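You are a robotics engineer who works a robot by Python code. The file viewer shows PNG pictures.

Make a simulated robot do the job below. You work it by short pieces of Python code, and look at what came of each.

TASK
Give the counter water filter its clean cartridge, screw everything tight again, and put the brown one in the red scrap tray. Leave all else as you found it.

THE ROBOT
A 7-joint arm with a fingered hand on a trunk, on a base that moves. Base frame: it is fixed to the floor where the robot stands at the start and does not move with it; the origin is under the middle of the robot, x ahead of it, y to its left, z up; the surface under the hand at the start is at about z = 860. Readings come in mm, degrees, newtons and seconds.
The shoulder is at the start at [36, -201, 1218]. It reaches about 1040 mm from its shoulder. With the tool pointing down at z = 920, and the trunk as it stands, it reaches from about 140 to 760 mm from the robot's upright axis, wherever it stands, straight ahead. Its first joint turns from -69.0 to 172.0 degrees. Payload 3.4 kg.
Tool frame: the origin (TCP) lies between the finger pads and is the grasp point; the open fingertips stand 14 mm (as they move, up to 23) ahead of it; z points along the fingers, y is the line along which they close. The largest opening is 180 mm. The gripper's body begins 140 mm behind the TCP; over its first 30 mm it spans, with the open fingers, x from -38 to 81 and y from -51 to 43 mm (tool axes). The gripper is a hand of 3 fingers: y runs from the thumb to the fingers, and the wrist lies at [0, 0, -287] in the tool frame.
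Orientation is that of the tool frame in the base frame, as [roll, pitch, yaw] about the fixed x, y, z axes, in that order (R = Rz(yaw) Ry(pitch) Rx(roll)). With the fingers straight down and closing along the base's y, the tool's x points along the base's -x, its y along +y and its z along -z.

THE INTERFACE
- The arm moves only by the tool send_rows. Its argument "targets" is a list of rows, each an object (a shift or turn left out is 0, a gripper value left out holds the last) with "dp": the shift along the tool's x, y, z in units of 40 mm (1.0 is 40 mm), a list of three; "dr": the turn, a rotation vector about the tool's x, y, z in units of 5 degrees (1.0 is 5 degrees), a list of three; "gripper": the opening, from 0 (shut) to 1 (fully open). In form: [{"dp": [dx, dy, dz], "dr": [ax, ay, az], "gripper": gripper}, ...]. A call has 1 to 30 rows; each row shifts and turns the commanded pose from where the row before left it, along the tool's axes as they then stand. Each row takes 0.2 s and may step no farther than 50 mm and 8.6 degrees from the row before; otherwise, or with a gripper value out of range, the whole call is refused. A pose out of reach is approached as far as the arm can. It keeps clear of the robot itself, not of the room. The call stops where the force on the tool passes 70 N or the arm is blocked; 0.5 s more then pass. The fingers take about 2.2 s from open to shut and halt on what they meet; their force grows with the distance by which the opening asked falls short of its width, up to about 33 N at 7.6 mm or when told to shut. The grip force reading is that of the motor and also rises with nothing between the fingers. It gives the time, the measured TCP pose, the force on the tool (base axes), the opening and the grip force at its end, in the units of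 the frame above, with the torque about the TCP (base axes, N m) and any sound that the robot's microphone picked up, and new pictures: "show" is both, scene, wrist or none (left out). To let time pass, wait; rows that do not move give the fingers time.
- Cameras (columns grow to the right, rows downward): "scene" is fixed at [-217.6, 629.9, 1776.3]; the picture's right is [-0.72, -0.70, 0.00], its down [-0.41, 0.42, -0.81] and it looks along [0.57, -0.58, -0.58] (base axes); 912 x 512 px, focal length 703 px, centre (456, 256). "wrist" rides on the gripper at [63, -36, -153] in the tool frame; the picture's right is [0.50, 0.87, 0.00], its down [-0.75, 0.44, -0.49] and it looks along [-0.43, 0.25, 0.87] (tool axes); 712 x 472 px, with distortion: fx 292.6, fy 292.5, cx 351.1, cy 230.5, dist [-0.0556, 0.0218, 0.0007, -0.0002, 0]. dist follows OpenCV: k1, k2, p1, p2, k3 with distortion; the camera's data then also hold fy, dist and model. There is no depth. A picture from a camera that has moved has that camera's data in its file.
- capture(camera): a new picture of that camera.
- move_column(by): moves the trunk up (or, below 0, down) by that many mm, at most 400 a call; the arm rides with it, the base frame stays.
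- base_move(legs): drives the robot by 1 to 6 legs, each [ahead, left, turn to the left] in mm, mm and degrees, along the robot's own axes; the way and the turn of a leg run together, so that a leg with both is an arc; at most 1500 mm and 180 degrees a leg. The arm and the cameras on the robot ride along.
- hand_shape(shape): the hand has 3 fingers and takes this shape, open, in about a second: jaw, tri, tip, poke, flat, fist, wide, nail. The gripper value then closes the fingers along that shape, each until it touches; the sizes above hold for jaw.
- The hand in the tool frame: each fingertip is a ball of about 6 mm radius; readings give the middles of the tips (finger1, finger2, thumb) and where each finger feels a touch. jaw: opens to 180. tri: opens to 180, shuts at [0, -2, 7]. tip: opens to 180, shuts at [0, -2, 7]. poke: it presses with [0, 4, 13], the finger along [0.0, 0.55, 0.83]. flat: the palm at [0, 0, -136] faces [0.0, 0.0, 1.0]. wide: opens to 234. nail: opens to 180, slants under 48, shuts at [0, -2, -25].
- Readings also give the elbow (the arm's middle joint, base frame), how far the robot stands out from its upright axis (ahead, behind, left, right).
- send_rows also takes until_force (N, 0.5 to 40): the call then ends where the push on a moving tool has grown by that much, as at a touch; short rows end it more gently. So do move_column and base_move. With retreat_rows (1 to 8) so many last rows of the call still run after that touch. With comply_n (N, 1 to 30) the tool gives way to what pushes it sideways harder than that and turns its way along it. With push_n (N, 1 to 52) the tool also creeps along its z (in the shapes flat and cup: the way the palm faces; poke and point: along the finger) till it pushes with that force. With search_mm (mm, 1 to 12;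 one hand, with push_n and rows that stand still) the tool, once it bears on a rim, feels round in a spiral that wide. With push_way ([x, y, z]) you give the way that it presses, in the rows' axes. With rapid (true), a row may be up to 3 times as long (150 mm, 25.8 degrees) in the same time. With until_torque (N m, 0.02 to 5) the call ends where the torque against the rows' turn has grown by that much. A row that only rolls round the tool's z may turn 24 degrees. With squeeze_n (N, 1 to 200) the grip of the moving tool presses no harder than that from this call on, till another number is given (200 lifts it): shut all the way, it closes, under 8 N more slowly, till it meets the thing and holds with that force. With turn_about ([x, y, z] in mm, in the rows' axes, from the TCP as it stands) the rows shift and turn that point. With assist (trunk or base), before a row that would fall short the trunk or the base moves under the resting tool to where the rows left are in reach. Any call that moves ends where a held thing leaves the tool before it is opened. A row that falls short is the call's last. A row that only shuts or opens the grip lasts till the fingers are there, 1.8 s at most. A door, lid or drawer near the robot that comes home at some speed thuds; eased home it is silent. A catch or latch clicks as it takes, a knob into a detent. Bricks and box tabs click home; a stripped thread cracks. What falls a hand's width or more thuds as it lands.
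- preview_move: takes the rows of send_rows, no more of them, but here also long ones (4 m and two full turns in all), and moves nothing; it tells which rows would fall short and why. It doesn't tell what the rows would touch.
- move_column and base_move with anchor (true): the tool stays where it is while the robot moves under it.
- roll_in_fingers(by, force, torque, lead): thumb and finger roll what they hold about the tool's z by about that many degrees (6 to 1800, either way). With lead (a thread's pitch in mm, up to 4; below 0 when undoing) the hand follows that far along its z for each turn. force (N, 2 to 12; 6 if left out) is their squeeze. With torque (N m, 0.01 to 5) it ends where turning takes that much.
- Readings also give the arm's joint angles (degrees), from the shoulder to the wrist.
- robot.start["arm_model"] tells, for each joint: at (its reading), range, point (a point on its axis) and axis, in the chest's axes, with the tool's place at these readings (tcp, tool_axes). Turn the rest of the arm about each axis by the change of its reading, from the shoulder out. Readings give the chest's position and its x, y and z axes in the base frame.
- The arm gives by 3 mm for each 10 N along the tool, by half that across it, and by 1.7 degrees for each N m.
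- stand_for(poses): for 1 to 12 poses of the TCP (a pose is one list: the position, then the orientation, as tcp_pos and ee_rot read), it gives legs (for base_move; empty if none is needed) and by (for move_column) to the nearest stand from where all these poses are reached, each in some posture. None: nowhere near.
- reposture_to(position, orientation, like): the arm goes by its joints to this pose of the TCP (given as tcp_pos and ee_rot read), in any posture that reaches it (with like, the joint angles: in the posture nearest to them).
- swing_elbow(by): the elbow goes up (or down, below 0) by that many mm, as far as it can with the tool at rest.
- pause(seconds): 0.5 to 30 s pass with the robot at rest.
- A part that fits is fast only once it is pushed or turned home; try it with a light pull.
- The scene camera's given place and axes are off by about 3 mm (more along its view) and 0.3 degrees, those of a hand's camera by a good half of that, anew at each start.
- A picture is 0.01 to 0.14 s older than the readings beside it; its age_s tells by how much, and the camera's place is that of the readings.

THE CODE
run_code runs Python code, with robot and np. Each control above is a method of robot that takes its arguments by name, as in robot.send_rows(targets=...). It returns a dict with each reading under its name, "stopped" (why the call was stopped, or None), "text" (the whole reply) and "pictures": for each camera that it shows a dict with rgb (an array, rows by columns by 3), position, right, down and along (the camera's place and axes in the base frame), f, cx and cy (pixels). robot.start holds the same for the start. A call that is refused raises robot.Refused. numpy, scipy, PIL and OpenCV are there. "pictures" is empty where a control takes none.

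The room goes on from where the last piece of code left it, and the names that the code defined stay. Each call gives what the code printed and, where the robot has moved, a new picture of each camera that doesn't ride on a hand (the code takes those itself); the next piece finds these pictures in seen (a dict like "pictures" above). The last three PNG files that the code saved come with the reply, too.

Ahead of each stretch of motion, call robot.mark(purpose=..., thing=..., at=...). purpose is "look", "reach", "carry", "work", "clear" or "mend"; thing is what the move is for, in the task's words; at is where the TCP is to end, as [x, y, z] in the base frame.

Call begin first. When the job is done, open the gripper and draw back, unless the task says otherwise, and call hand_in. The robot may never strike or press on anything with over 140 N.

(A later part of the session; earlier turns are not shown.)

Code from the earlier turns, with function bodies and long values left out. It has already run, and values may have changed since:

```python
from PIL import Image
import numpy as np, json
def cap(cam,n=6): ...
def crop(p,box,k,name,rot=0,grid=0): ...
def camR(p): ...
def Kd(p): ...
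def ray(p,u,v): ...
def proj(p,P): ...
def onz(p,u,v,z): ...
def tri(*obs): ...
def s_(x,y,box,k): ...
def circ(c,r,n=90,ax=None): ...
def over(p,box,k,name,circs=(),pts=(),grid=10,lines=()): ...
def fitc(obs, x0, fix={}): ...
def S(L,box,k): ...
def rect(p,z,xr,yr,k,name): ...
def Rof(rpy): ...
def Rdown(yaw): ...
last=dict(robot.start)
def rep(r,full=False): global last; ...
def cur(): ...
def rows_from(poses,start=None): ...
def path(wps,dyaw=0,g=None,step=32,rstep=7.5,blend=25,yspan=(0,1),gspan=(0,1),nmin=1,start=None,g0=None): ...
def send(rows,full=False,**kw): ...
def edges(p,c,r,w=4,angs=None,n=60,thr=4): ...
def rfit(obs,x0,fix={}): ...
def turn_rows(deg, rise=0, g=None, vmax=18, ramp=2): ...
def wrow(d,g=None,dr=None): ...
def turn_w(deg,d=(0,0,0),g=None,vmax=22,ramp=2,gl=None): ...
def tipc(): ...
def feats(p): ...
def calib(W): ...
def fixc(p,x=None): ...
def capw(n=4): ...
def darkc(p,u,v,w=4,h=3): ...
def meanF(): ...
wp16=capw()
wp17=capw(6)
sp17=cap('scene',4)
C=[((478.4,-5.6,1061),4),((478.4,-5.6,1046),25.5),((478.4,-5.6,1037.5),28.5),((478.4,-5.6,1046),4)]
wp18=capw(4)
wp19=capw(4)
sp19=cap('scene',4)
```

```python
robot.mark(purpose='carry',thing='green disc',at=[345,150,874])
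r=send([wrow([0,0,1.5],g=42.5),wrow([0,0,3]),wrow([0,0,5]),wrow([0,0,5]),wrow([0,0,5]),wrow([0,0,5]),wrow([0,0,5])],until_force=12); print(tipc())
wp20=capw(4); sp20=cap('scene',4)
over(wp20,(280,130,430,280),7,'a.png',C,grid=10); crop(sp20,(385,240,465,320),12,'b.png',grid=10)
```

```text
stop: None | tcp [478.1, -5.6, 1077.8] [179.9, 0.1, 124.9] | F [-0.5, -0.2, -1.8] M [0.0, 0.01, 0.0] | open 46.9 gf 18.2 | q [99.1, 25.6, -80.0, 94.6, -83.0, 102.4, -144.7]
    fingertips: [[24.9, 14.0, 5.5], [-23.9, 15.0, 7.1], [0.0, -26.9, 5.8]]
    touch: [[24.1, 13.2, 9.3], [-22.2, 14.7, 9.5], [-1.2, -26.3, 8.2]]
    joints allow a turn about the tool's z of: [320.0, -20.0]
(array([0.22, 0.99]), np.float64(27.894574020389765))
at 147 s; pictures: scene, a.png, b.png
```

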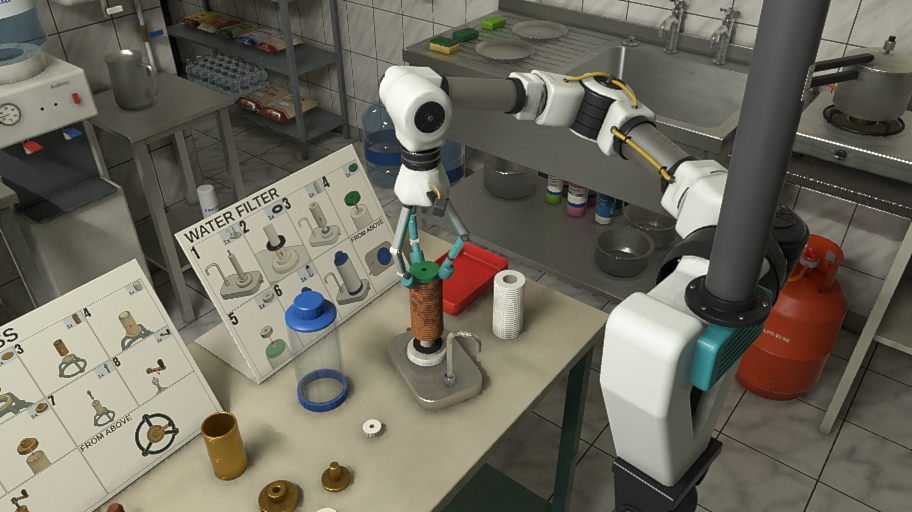

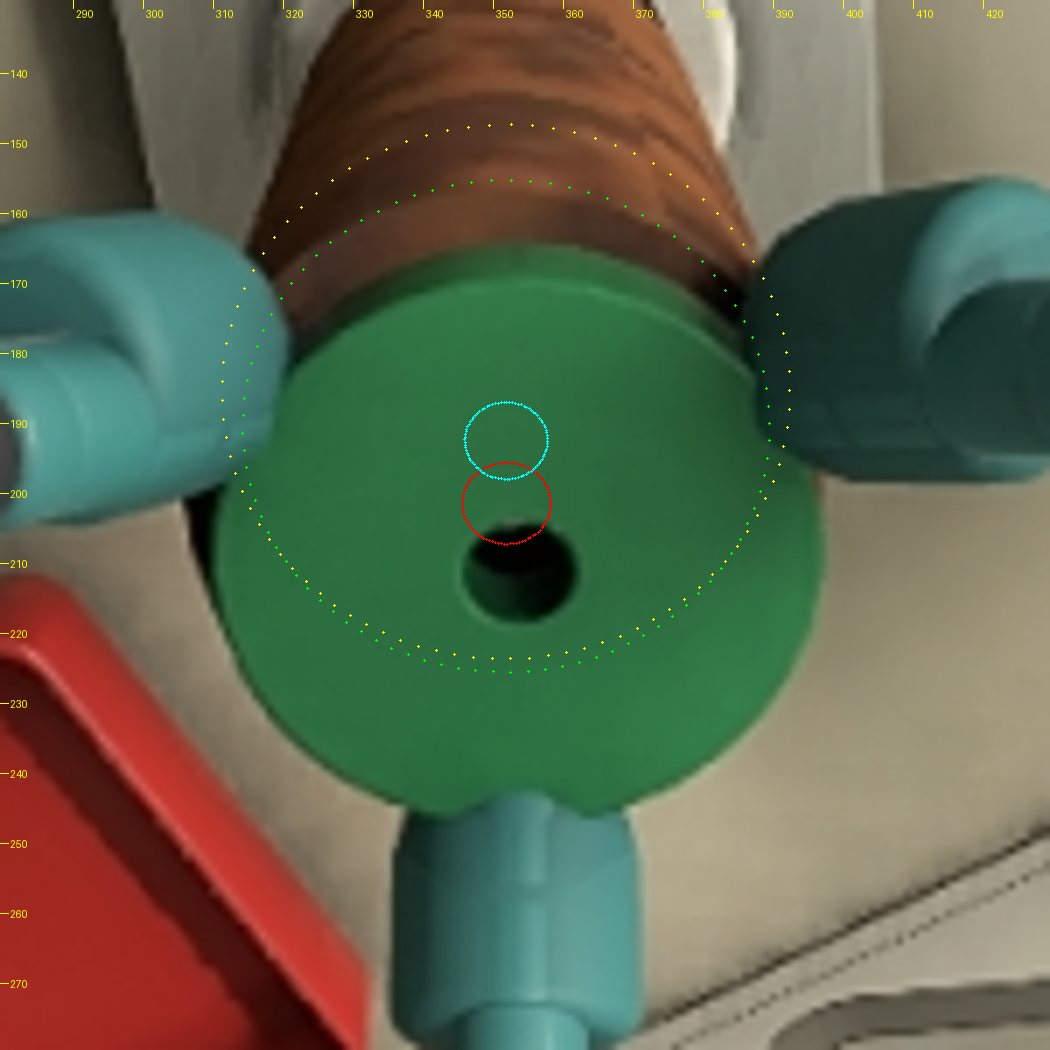

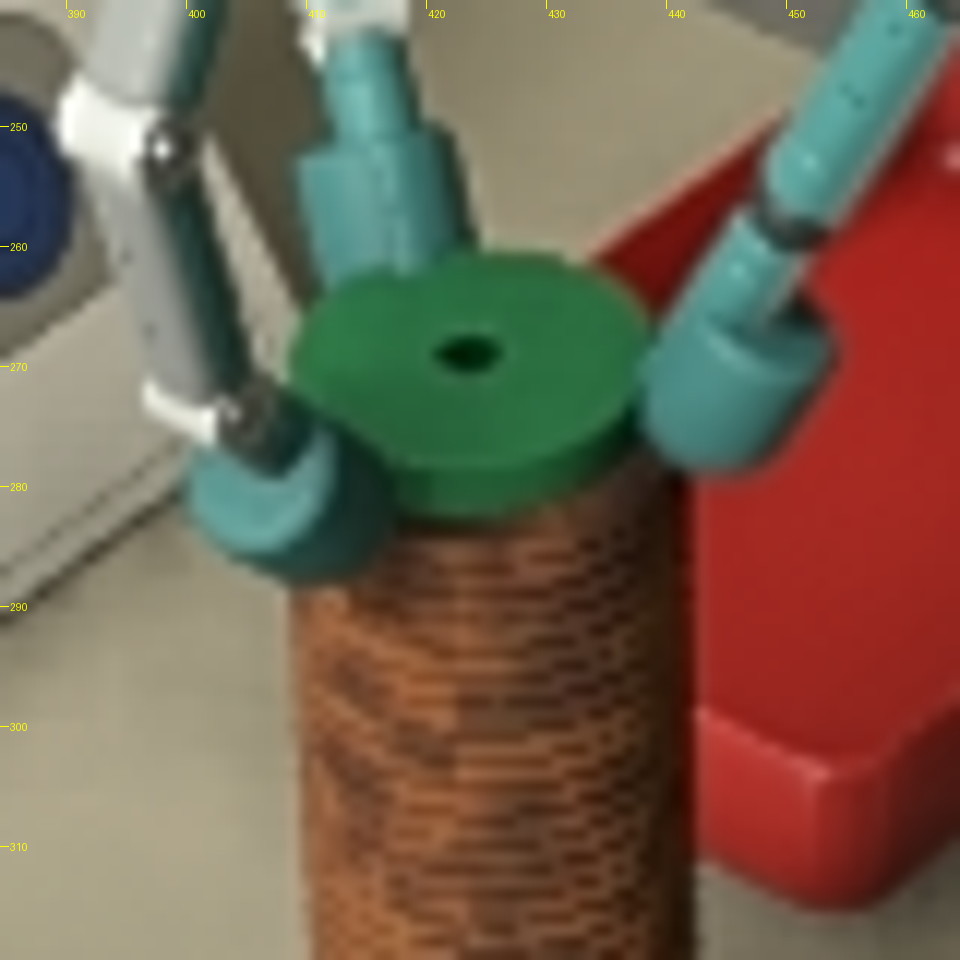

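```python
sp20=cap('scene',10); wp20=capw(10)
crop(sp20,(395,250,465,375),9,'a.png',grid=10)
def stack(ps,box,k,name,gam=1.0):
    ims=[]
    for p in ps:
        a=(255*(p['rgb']/255.)**gam).astype(np.uint8)
        ims.append(np.array(Image.fromarray(a).crop(box).resize((int((box[2]-box[0])*k),int((box[3]-box[1])*k)),Image.BICUBIC)))
    Image.fromarray(np.concatenate(ims,1)).save(name)
stack([wp18,wp19,wp20],(345,130,415,260),7,'b.png',0.6)
stack([sp17,sp19,sp20],(402,255,450,310),10,'c.png',0.6)
```

```text
at 147 s; pictures: a.png, b.png, c.png
```

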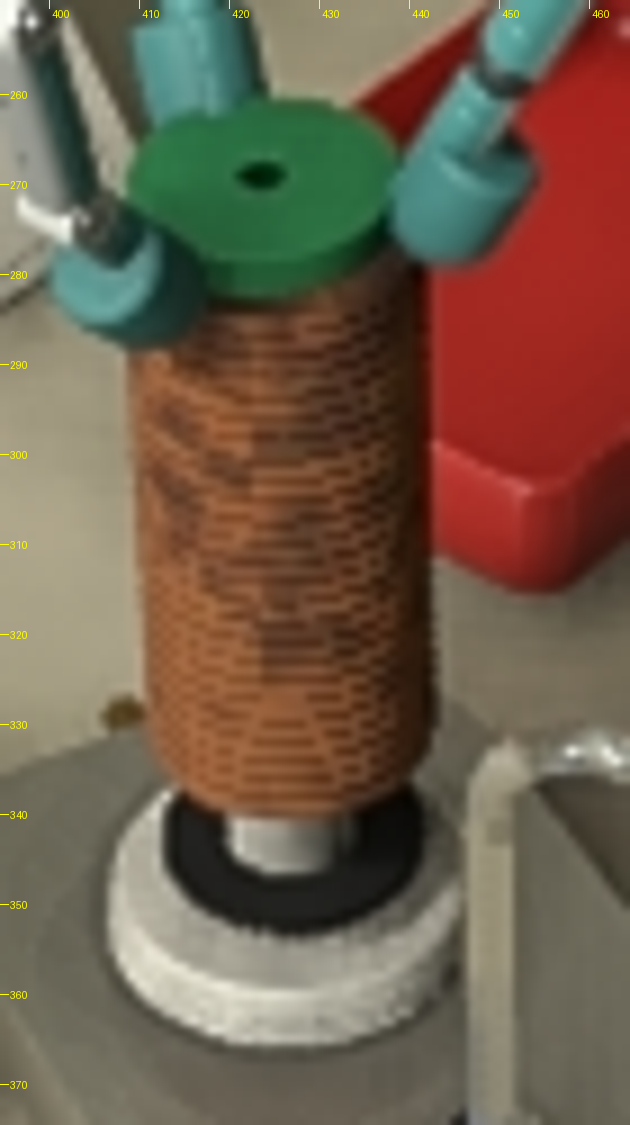

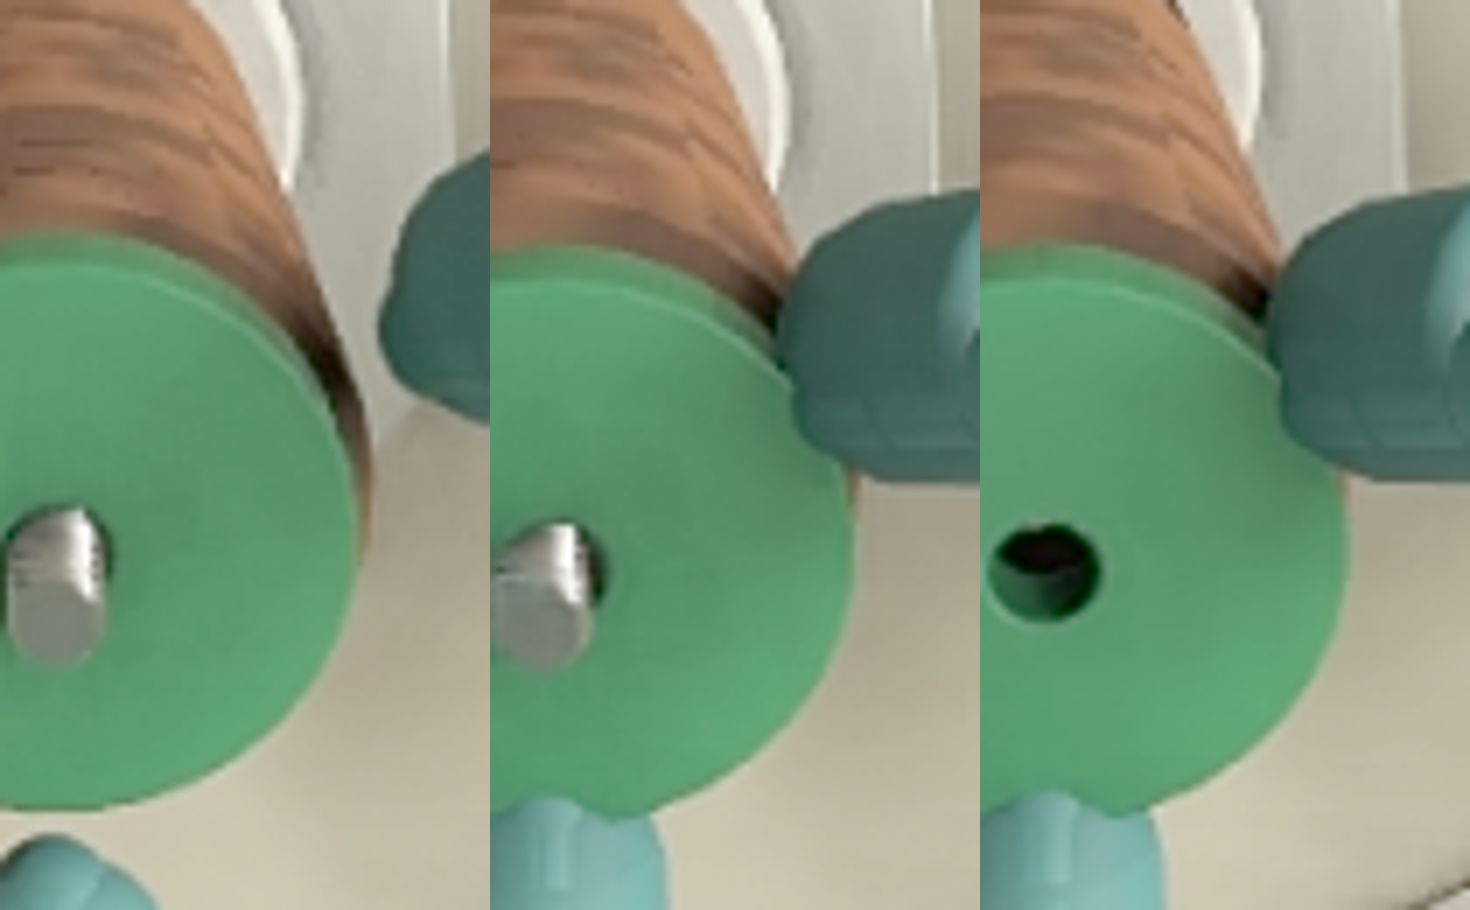

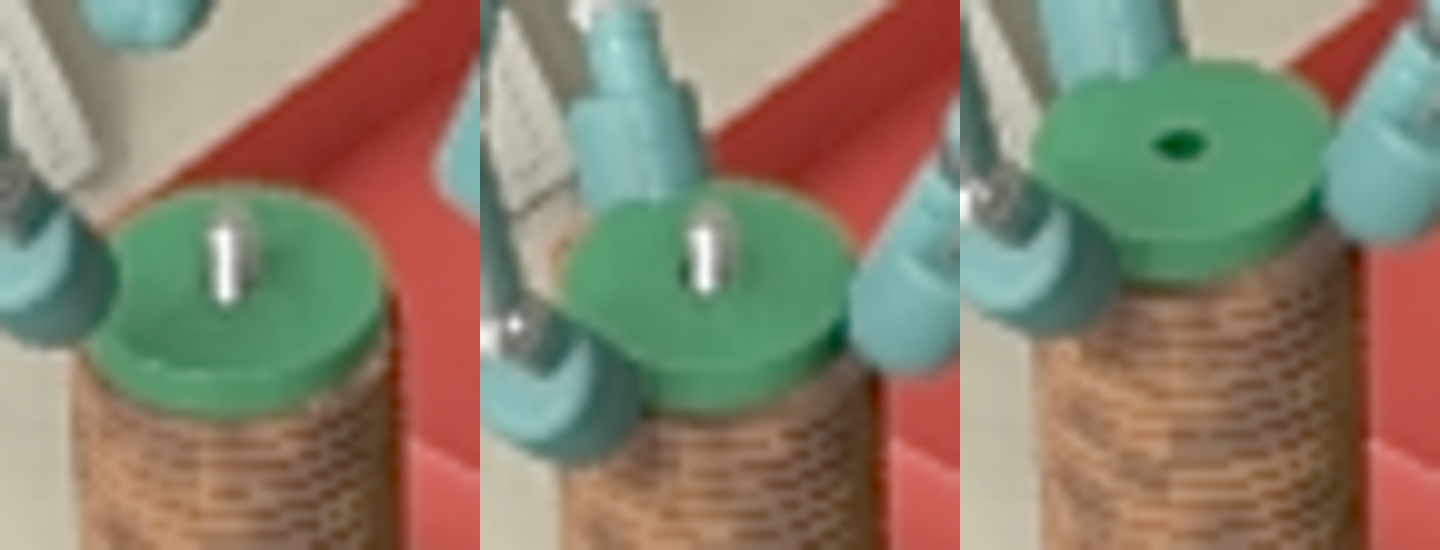

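```python
def greenfit(p,c,z,angs=None,w=2.5,r=26):
    e=edges(p,(*c,z),r,w=w,angs=angs,thr=4); return rfit([(p,e)],[*c,z,r],{2:z})
bb=(280,130)
print('stud wp18',onz(wp18,*s_(511,628,bb,7),1060.3),'wp19',onz(wp19,*s_(503,630,bb,7),1060.3),'wp17',onz(wp17,*s_(519,620,(290,120),8),1060.3))
print('hole wp18',onz(wp18,*s_(514,556,bb,7),1046),'wp19',onz(wp19,*s_(518,572,bb,7),1047.5))
print('hole now',onz(wp20,*s_(520,573,bb,7),1077.8-4.4),last['tcp_pos'])
```

```text
stud wp18 [ 478.22   -6.25 1060.3 ] wp19 [ 478.29   -6.3  1060.3 ] wp17 [ 476.54   -5.38 1060.3 ]
hole wp18 [ 478.77   -6.16 1046.  ] wp19 [ 479.84   -5.58 1047.5 ]
hole now [ 479.74   -5.01 1073.4 ] [478.1, -5.6, 1077.8]
at 147 s; pictures: none, as the robot has not moved
```

```python
robot.mark(purpose='mend',thing='brown cartridge',at=[477,-6.5,1052])
r=send([wrow([-1.0,-0.9,-2]),wrow([0,0,-3]),wrow([0,0,-3])]+[wrow([0,0,-4])]*4+[wrow([0,0,-2])]*3,until_force=3.5)
wp21=capw(4); sp21=cap('scene',4)
over(wp21,(280,130,430,280),7,'a.png',C,grid=10); crop(sp21,(395,250,465,375),9,'b.png',grid=10)
```

```text
stop: stopped in row 10: the force on the tool changed by as much as was asked; the commanded pose now lies on the row's line, as far along as the tool got | tcp [478.5, -6.0, 1053.3] [179.9, 0.1, 124.9] | F [0.3, 0.2, 0.9] M [0.02, -0.01, -0.01] | open 46.7 gf 18.0 | q [96.9, 26.2, -81.0, 95.9, -85.0, 100.6, -144.3]
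    fingertips: [[24.0, 14.4, 6.2], [-23.2, 14.3, 5.7], [0.2, -28.3, 5.6]]
    touch: [[22.3, 11.6, 5.7], [-22.5, 12.9, 7.7], [0.2, -24.4, 5.6]]
    joints allow a turn about the tool's z of: [320.0, -20.0]
    stopped in row 10: the force on the tool changed by as much as was asked; the commanded pose now lies on the row's line, as far along as the tool got
at 150 s; pictures: scene, a.png, b.png
```

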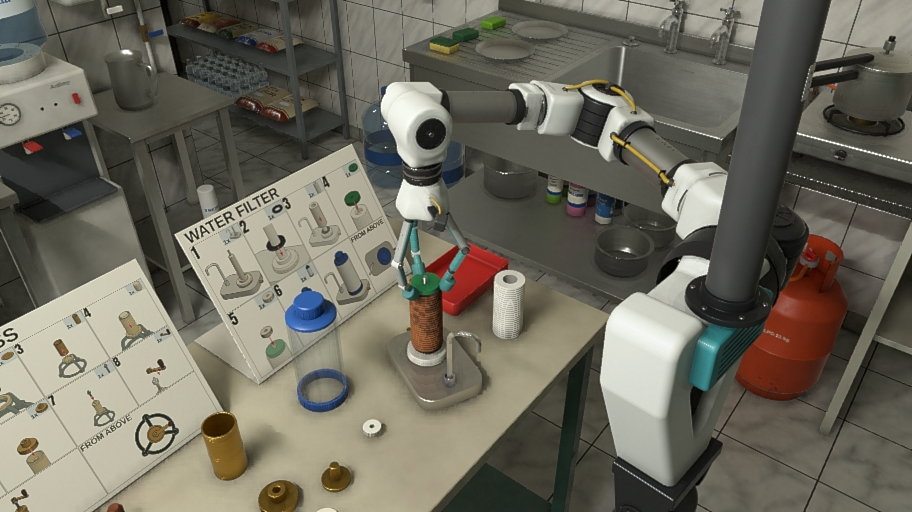

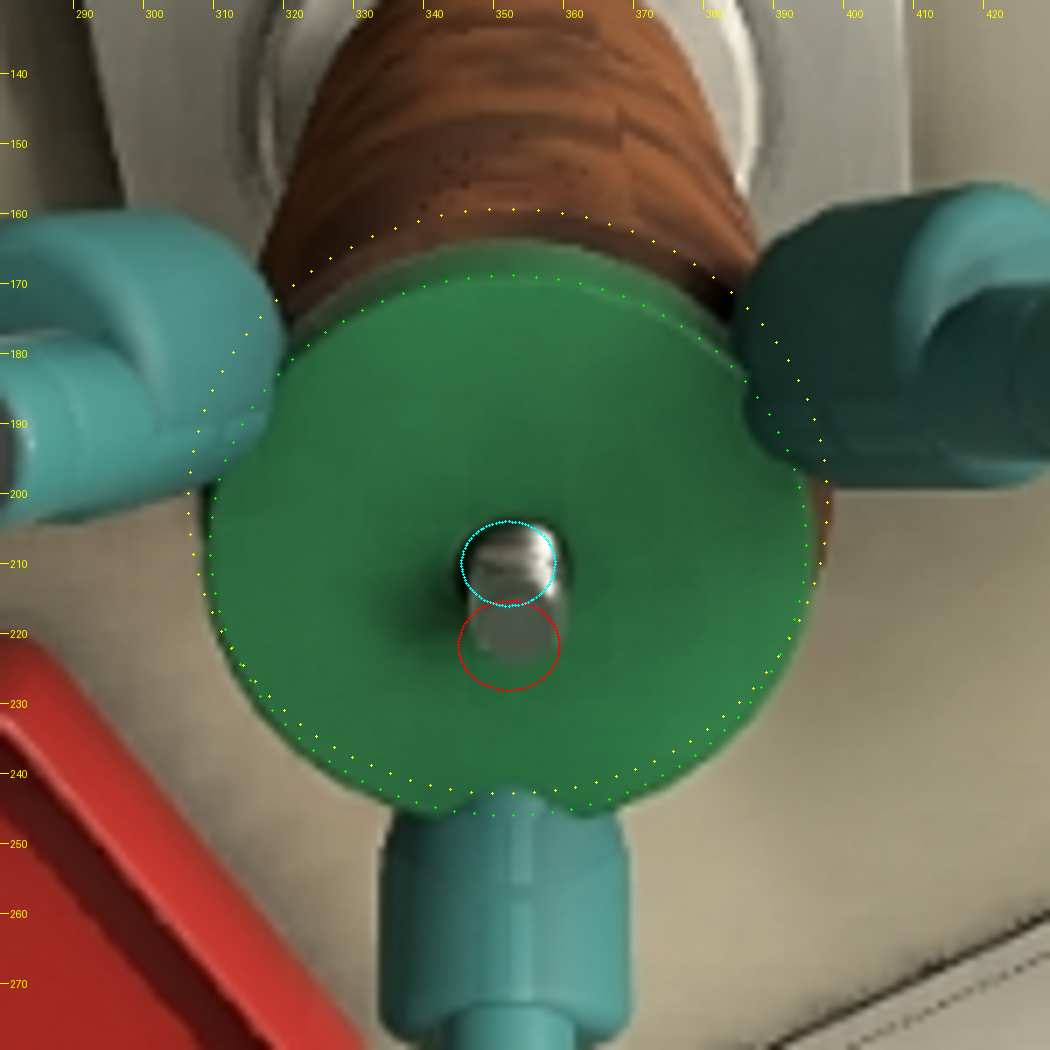

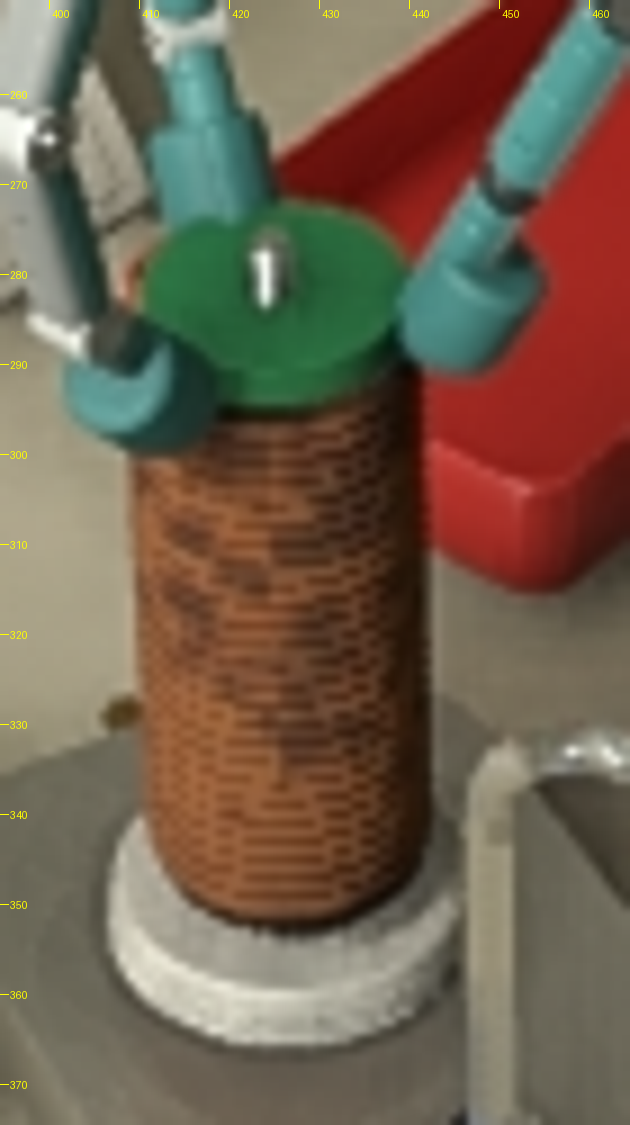

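```python
robot.mark(purpose='carry',thing='green disc',at=[425.6,171.7,886])
r=send([wrow([0,0,3]),wrow([0,0,4]),wrow([0,0,4]),{},{}],until_force=8); print(tipc())
wp22=capw(4); sp22=cap('scene',4)
over(wp22,(280,130,430,280),7,'a.png',C,grid=10); crop(sp22,(395,250,465,375),9,'b.png',grid=10)
```

```text
stop: None | tcp [477.5, -6.5, 1063.1] [179.9, 0.1, 124.9] | F [-0.2, 0.9, -0.1] M [0.01, 0.04, 0.01] | open 46.7 gf 17.9 | q [97.7, 26.0, -80.5, 95.5, -84.2, 101.5, -144.5]
    mean force: [0.14, 0.41, -0.18]
    fingertips: [[24.0, 14.4, 6.2], [-23.2, 14.3, 5.7], [0.2, -28.3, 5.6]]
    touch: [[22.4, 11.9, 5.2], [-22.3, 13.5, 5.6], [0.4, -24.9, 6.3]]
    joints allow a turn about the tool's z of: [320.0, -20.0]
(array([ 0.43, -0.45]), np.float64(27.85479967691989))
at 151 s; pictures: scene, a.png, b.png
```

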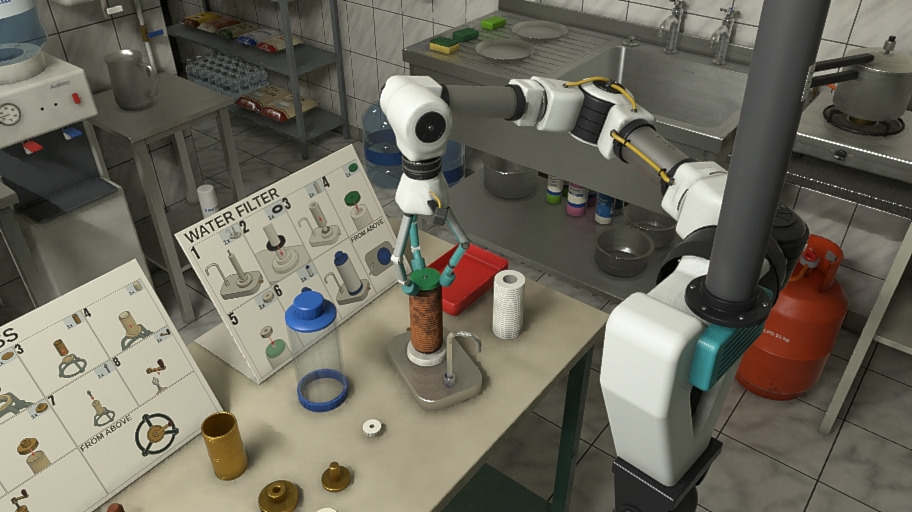

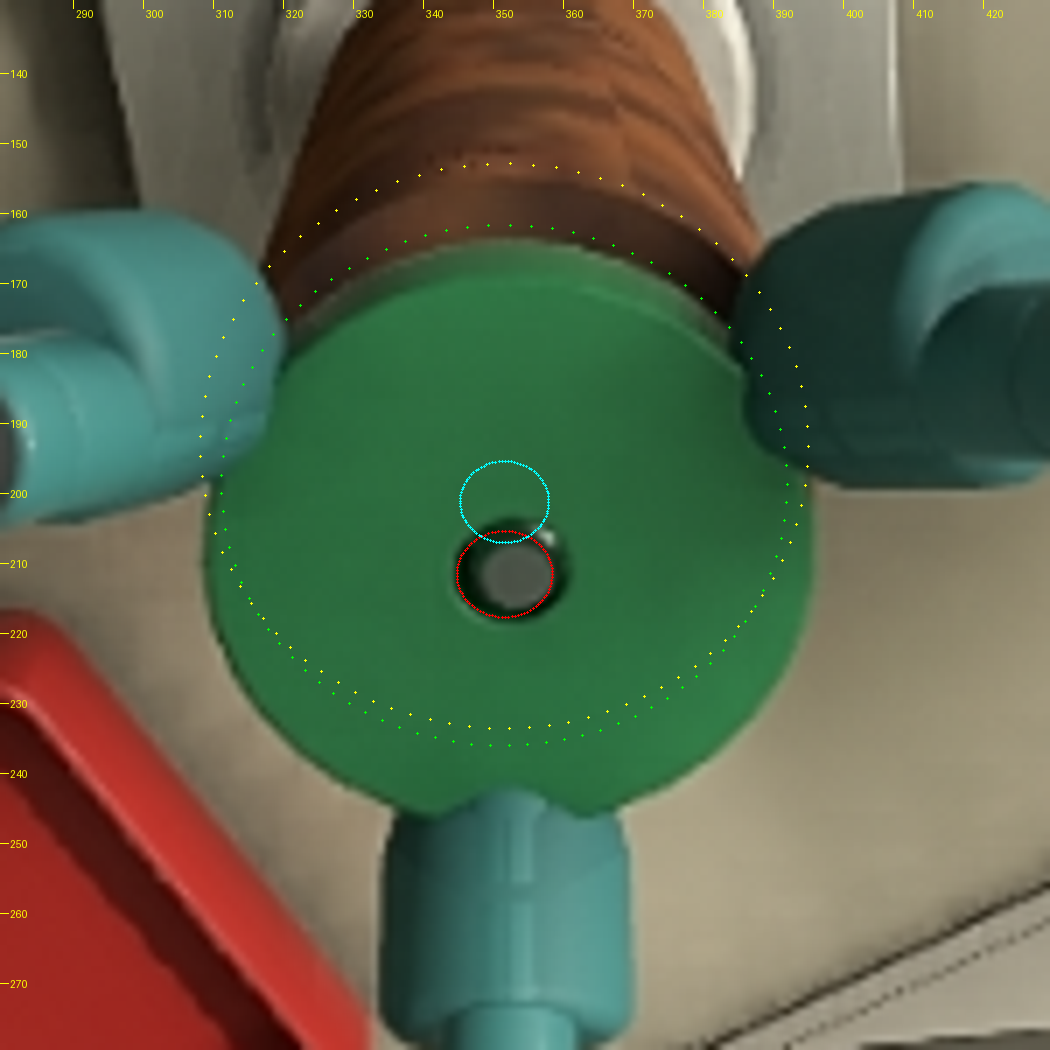

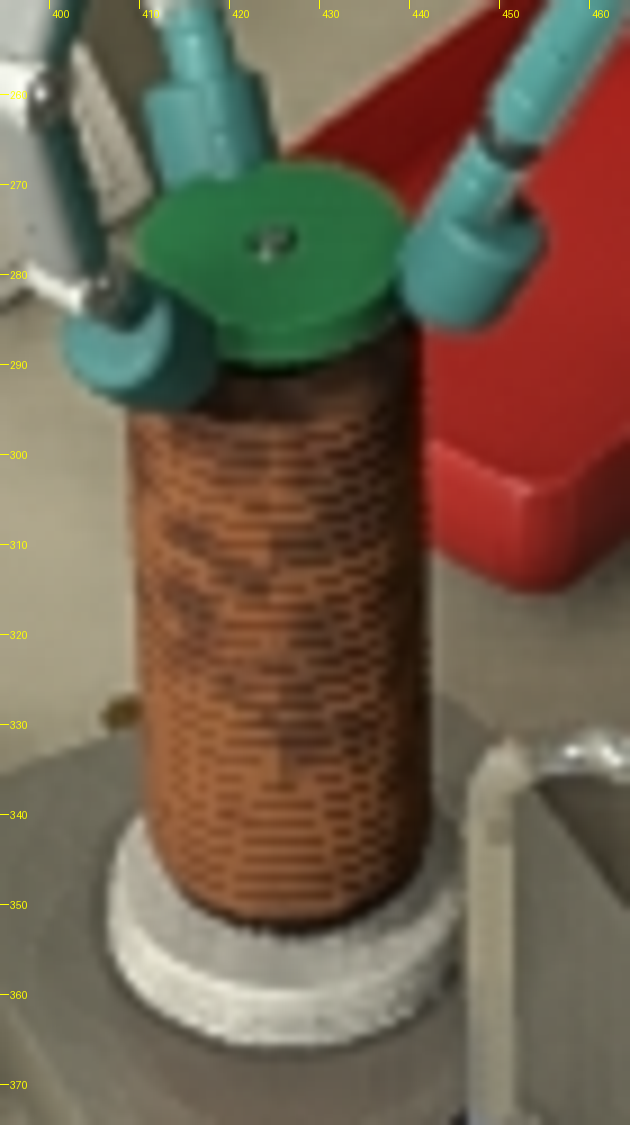

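```python
print(onz(wp16,*s_(442,511,(290,120),7),874))
rows=path([(477.5,-6.5,1092),(470,22,1102),(440,125,1070),(425,171.7,965),(425,171.7,896)],step=36,blend=30)
r=send(rows)
r=send([wrow([0,0,-3]),wrow([0,0,-2])]+[wrow([0,0,-1.5])]*8,until_force=2.0)
wp23=capw(); sp23=cap('scene',4)
crop(wp23,(280,130,430,280),7,'a.png',grid=10); u,v=proj(sp23,last['tcp_pos'])[0].astype(int); crop(sp23,(u-40,v-40,u+40,v+30),12,'b.png',grid=10)
```

```text
[426.38 171.18 874.  ]
stop: None | tcp [423.6, 170.9, 896.6] [-179.8, -0.1, 124.8] | F [0.1, 0.5, 0.2] M [0.0, -0.01, 0.01] | open 46.3 gf 16.8 | q [89.1, 2.0, -94.3, 85.4, -92.7, 85.6, -131.1]
    fingertips: [[23.9, 13.5, 5.4], [-23.9, 13.3, 5.7], [-0.1, -28.4, 7.7]]
    touch: [[22.3, 11.9, 6.1], [-22.6, 11.4, 6.0], [0.3, -24.5, 7.3]]
    joints allow a turn about the tool's z of: [300.0, -40.0]
stop: stopped in row 9: the force on the tool changed by as much as was asked; the commanded pose now lies on the row's line, as far along as the tool got | tcp [423.7, 171.8, 885.5] [-179.8, -0.1, 124.8] | F [0.3, 0.6, 0.5] M [0.01, 0.0, -0.01] | open 46.5 gf 16.9 | q [88.1, 1.8, -95.0, 85.0, -93.6, 84.7, -131.4]
    fingertips: [[23.9, 13.5, 5.4], [-23.9, 13.3, 5.7], [0.4, -28.9, 7.2]]
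    touch: [[21.7, 11.4, 6.0], [-21.8, 11.3, 5.9], [-0.5, -25.9, 6.6]]
    joints allow a turn about the tool's z of: [310.0, -40.0]
    stopped in row 9: the force on the tool changed by as much as was asked; the commanded pose now lies on the row's line, as far along as the tool got
at 157 s; pictures: scene, a.png, b.png
```

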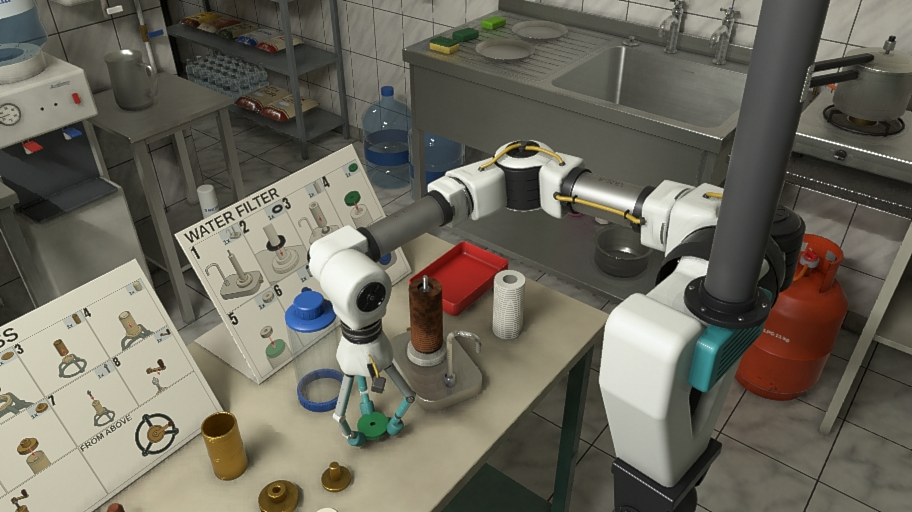

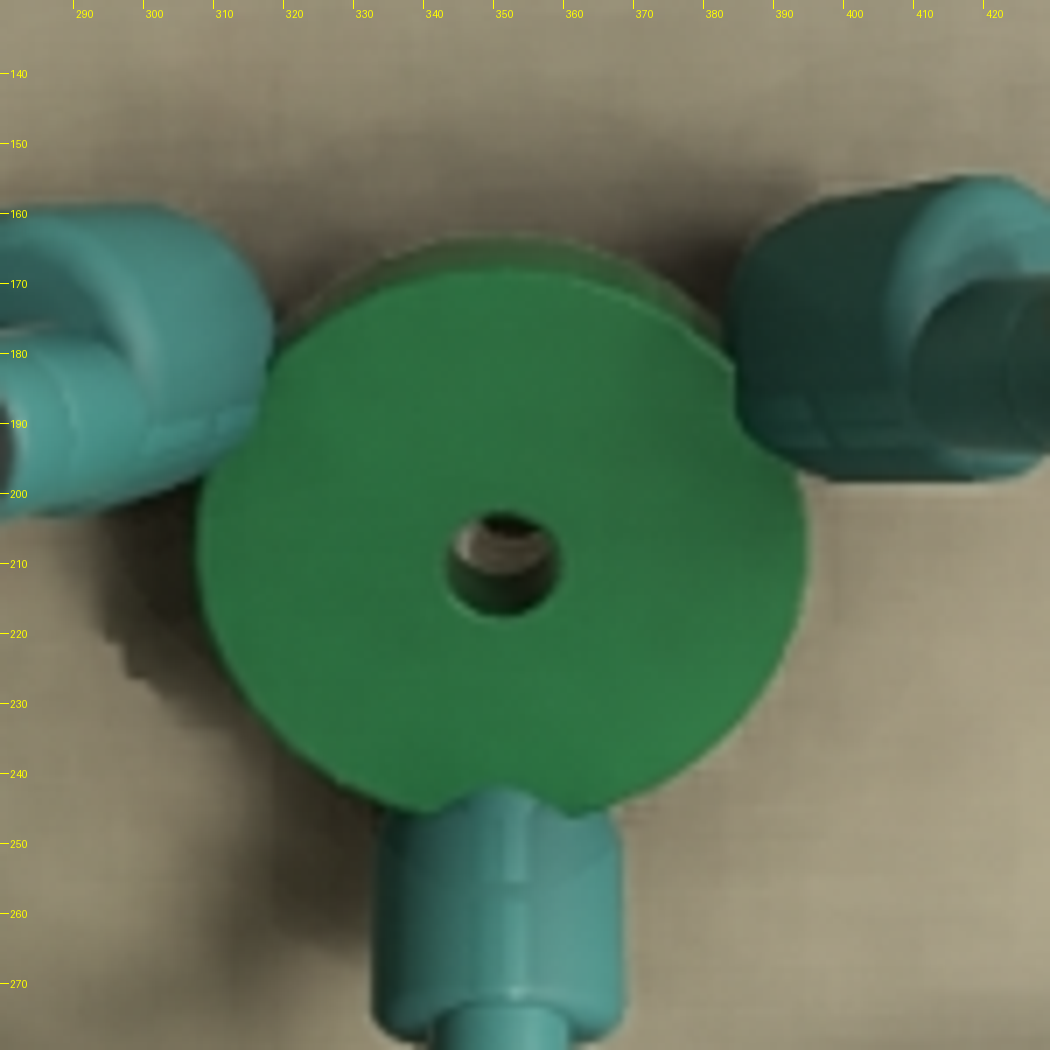

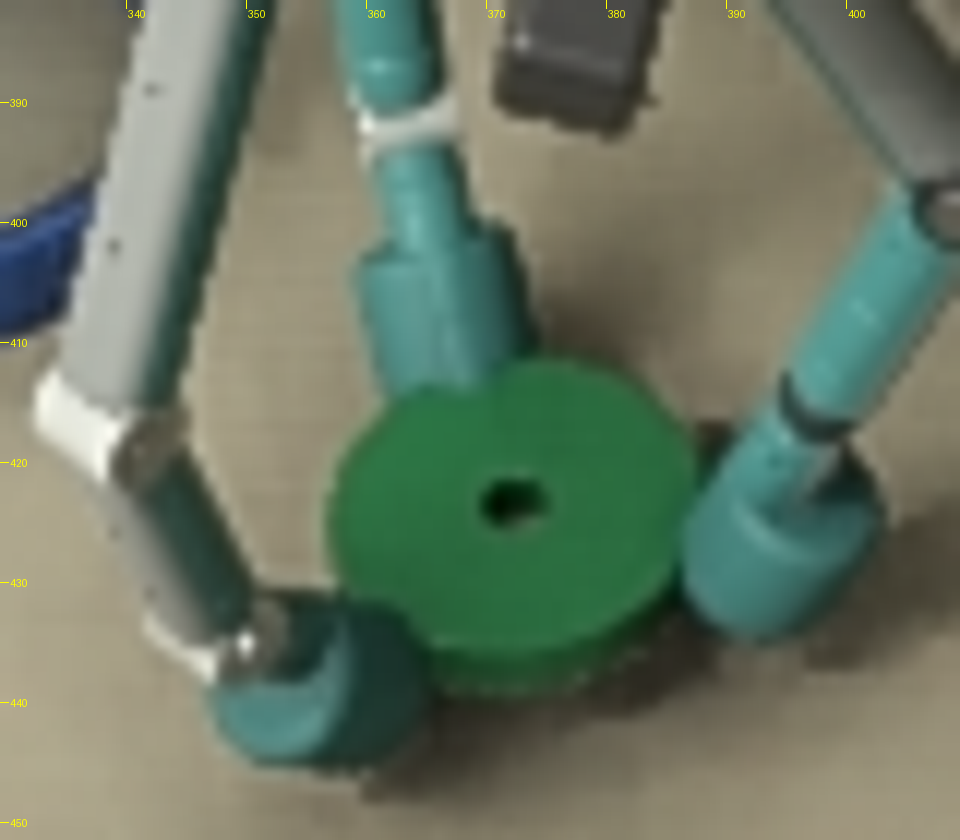

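```python
disc_tcp=np.array(last['tcp_pos'])
robot.mark(purpose='clear',thing='green disc',at=[423.7,171.8,918])
r=send([{'gripper':56/180},wrow([0,0,1.5],g=68),wrow([0,0,10],g=72),wrow([0,0,22],g=74)])
wp24=capw()
robot.mark(purpose='reach',thing='brown cartridge',at=[478.2,-6,1021])
r=send(path([(424,170,990),(440,125,1085),(474,8,1102),(478.2,-6,1070)],g=78,step=36,blend=35))
wp25=capw(6); sp25=cap('scene',4)
C=[((478.2,-6,1060.3),4),((478.2,-6,1038),13.7),((478.2,-6,1038),28.5)]
over(wp25,(290,120,420,250),8,'a.png',C,grid=10); over(wp24,(290,120,420,250),7,'b.png',[((423.7,171.8,882),26)],grid=10)
crop(sp25,(340,240,470,450),5,'c.png',grid=10)
```

```text
stop: None | tcp [424.7, 172.2, 917.0] [-179.8, -0.1, 124.8] | F [0.5, -0.5, 0.5] M [-0.03, -0.01, -0.02] | open 73.9 gf 0.0 | q [90.6, 2.0, -93.0, 85.7, -91.4, 87.0, -131.1]
    fingertips: [[37.4, 21.5, 6.1], [-36.8, 22.2, 7.2], [0.0, -43.8, 7.6]]
    joints allow a turn about the tool's z of: [300.0, -40.0]
stop: None | tcp [477.2, -7.2, 1071.6] [-179.9, -0.1, 124.9] | F [0.7, 0.7, 0.7] M [0.0, 0.01, -0.01] | open 77.2 gf 0.1 | q [100.8, 25.9, -81.5, 94.7, -81.4, 101.6, -144.7]
    fingertips: [[38.7, 21.8, 6.5], [-39.4, 21.4, 6.7], [-0.2, -45.0, 6.6]]
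    joints allow a turn about the tool's z of: [320.0, -20.0]
at 162 s; pictures: scene, a.png, b.png, c.png
```

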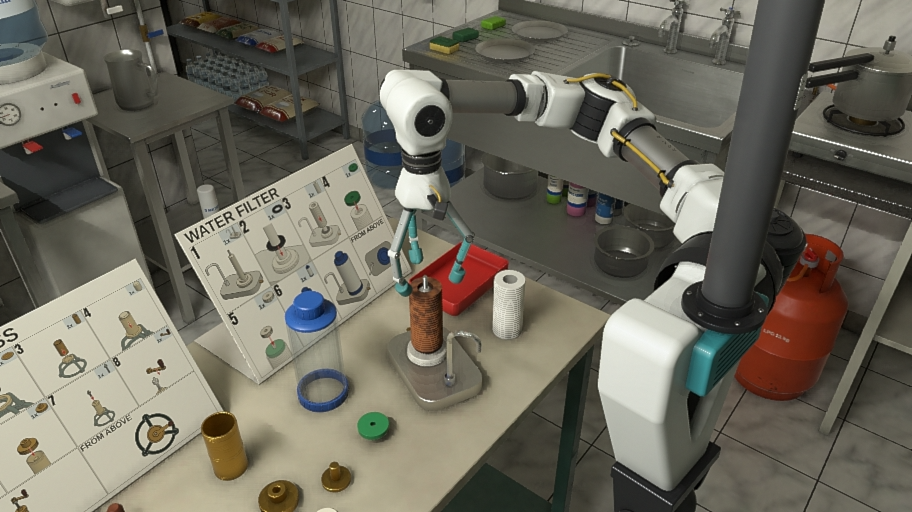

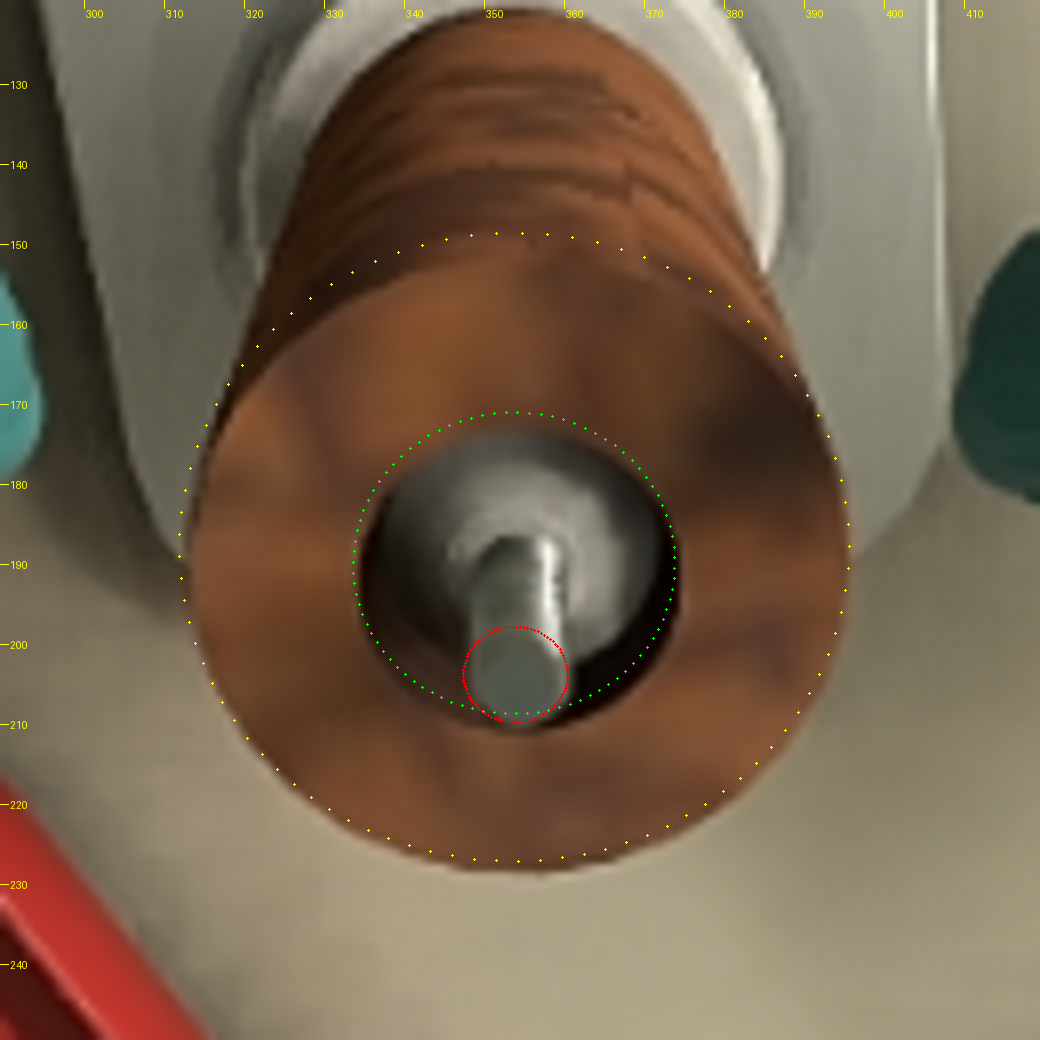

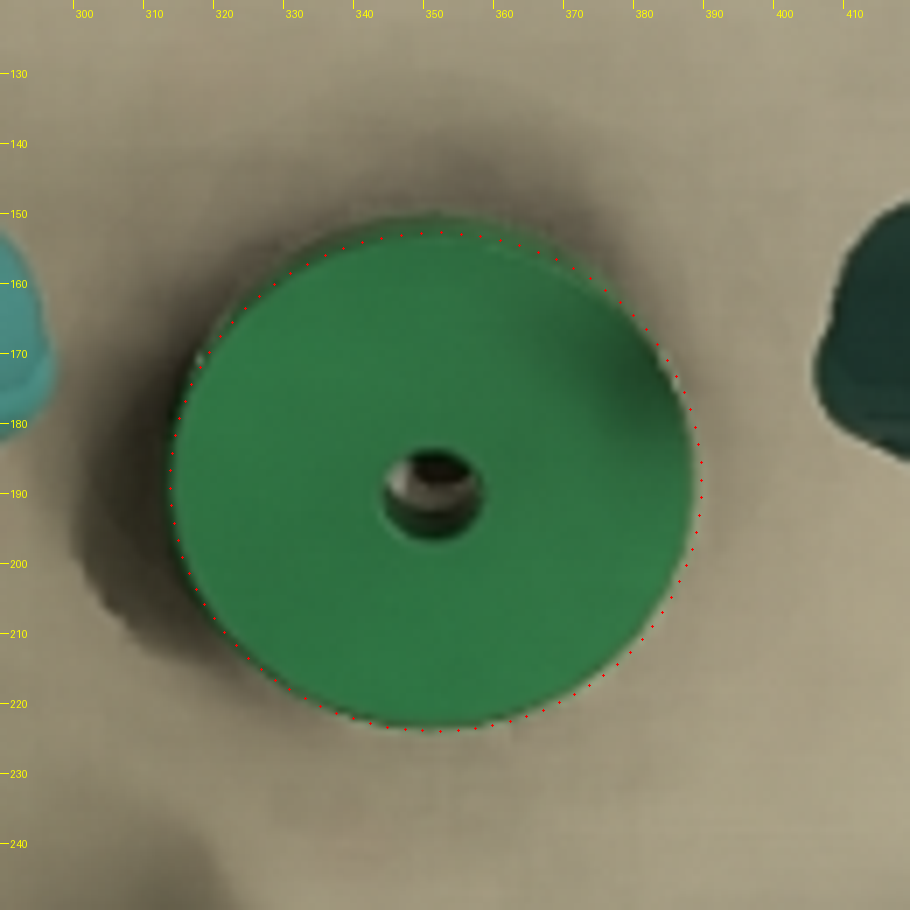

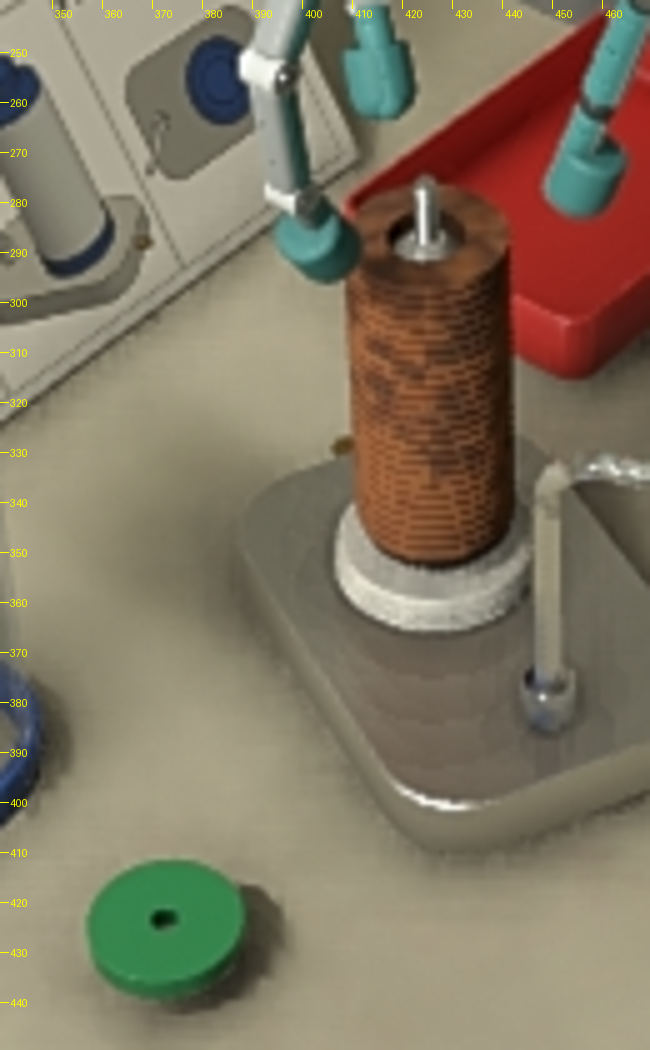

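```python
r=send(path([(478.8,-6,1020)],g=72,step=18)+[{'gripper':49/180},{}]); print(tipc())
robot.mark(purpose='carry',thing='brown cartridge',at=[352,-112,968])
r=send([wrow([0,0,2]),wrow([0,0,4])]+[wrow([0,0,5])]*4+[{},{}],until_force=8); print(tipc())
wp26=capw(4); sp26=cap('scene',4)
crop(wp26,(270,110,440,290),6,'a.png',grid=10); crop(sp26,(385,240,475,375),8,'b.png',grid=10)
```

```text
stop: None | tcp [479.1, -6.0, 1019.3] [-179.8, -0.1, 124.8] | F [-1.3, -0.1, 0.1] M [0.02, 0.01, -0.02] | open 53.8 gf 21.3 | q [97.2, 26.5, -83.1, 96.5, -85.1, 98.5, -144.3]
    mean force: [-0.8, -0.47, -0.09]
    fingertips: [[26.8, 15.7, 7.4], [-27.1, 15.5, 6.5], [0.0, -31.1, 5.8]]
    touch: [[24.4, 14.0, 7.6], [-24.0, 13.9, 7.0], [0.1, -26.6, 5.3]]
    joints allow a turn about the tool's z of: [320.0, -20.0]
(array([-0.09,  0.03]), np.float64(31.126446400580754))
stop: None | tcp [479.2, -4.6, 1045.8] [-179.8, -0.1, 124.9] | F [-0.4, -0.4, -1.8] M [0.0, -0.04, 0.04] | open 53.9 gf 21.5 | q [99.1, 26.0, -81.8, 95.4, -83.3, 100.5, -144.4]
    mean force: [-0.35, -0.26, -0.8]
    fingertips: [[26.8, 15.7, 7.4], [-27.1, 15.5, 6.5], [-0.4, -30.6, 4.9]]
    touch: [[23.7, 14.8, 6.4], [-25.2, 13.6, 7.1], [-0.7, -27.0, 6.4]]
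    joints allow a turn about the tool's z of: [320.0, -20.0]
(array([-0.09,  0.36]), np.float64(30.961060117693997))
at 166 s; pictures: scene, a.png, b.png
```

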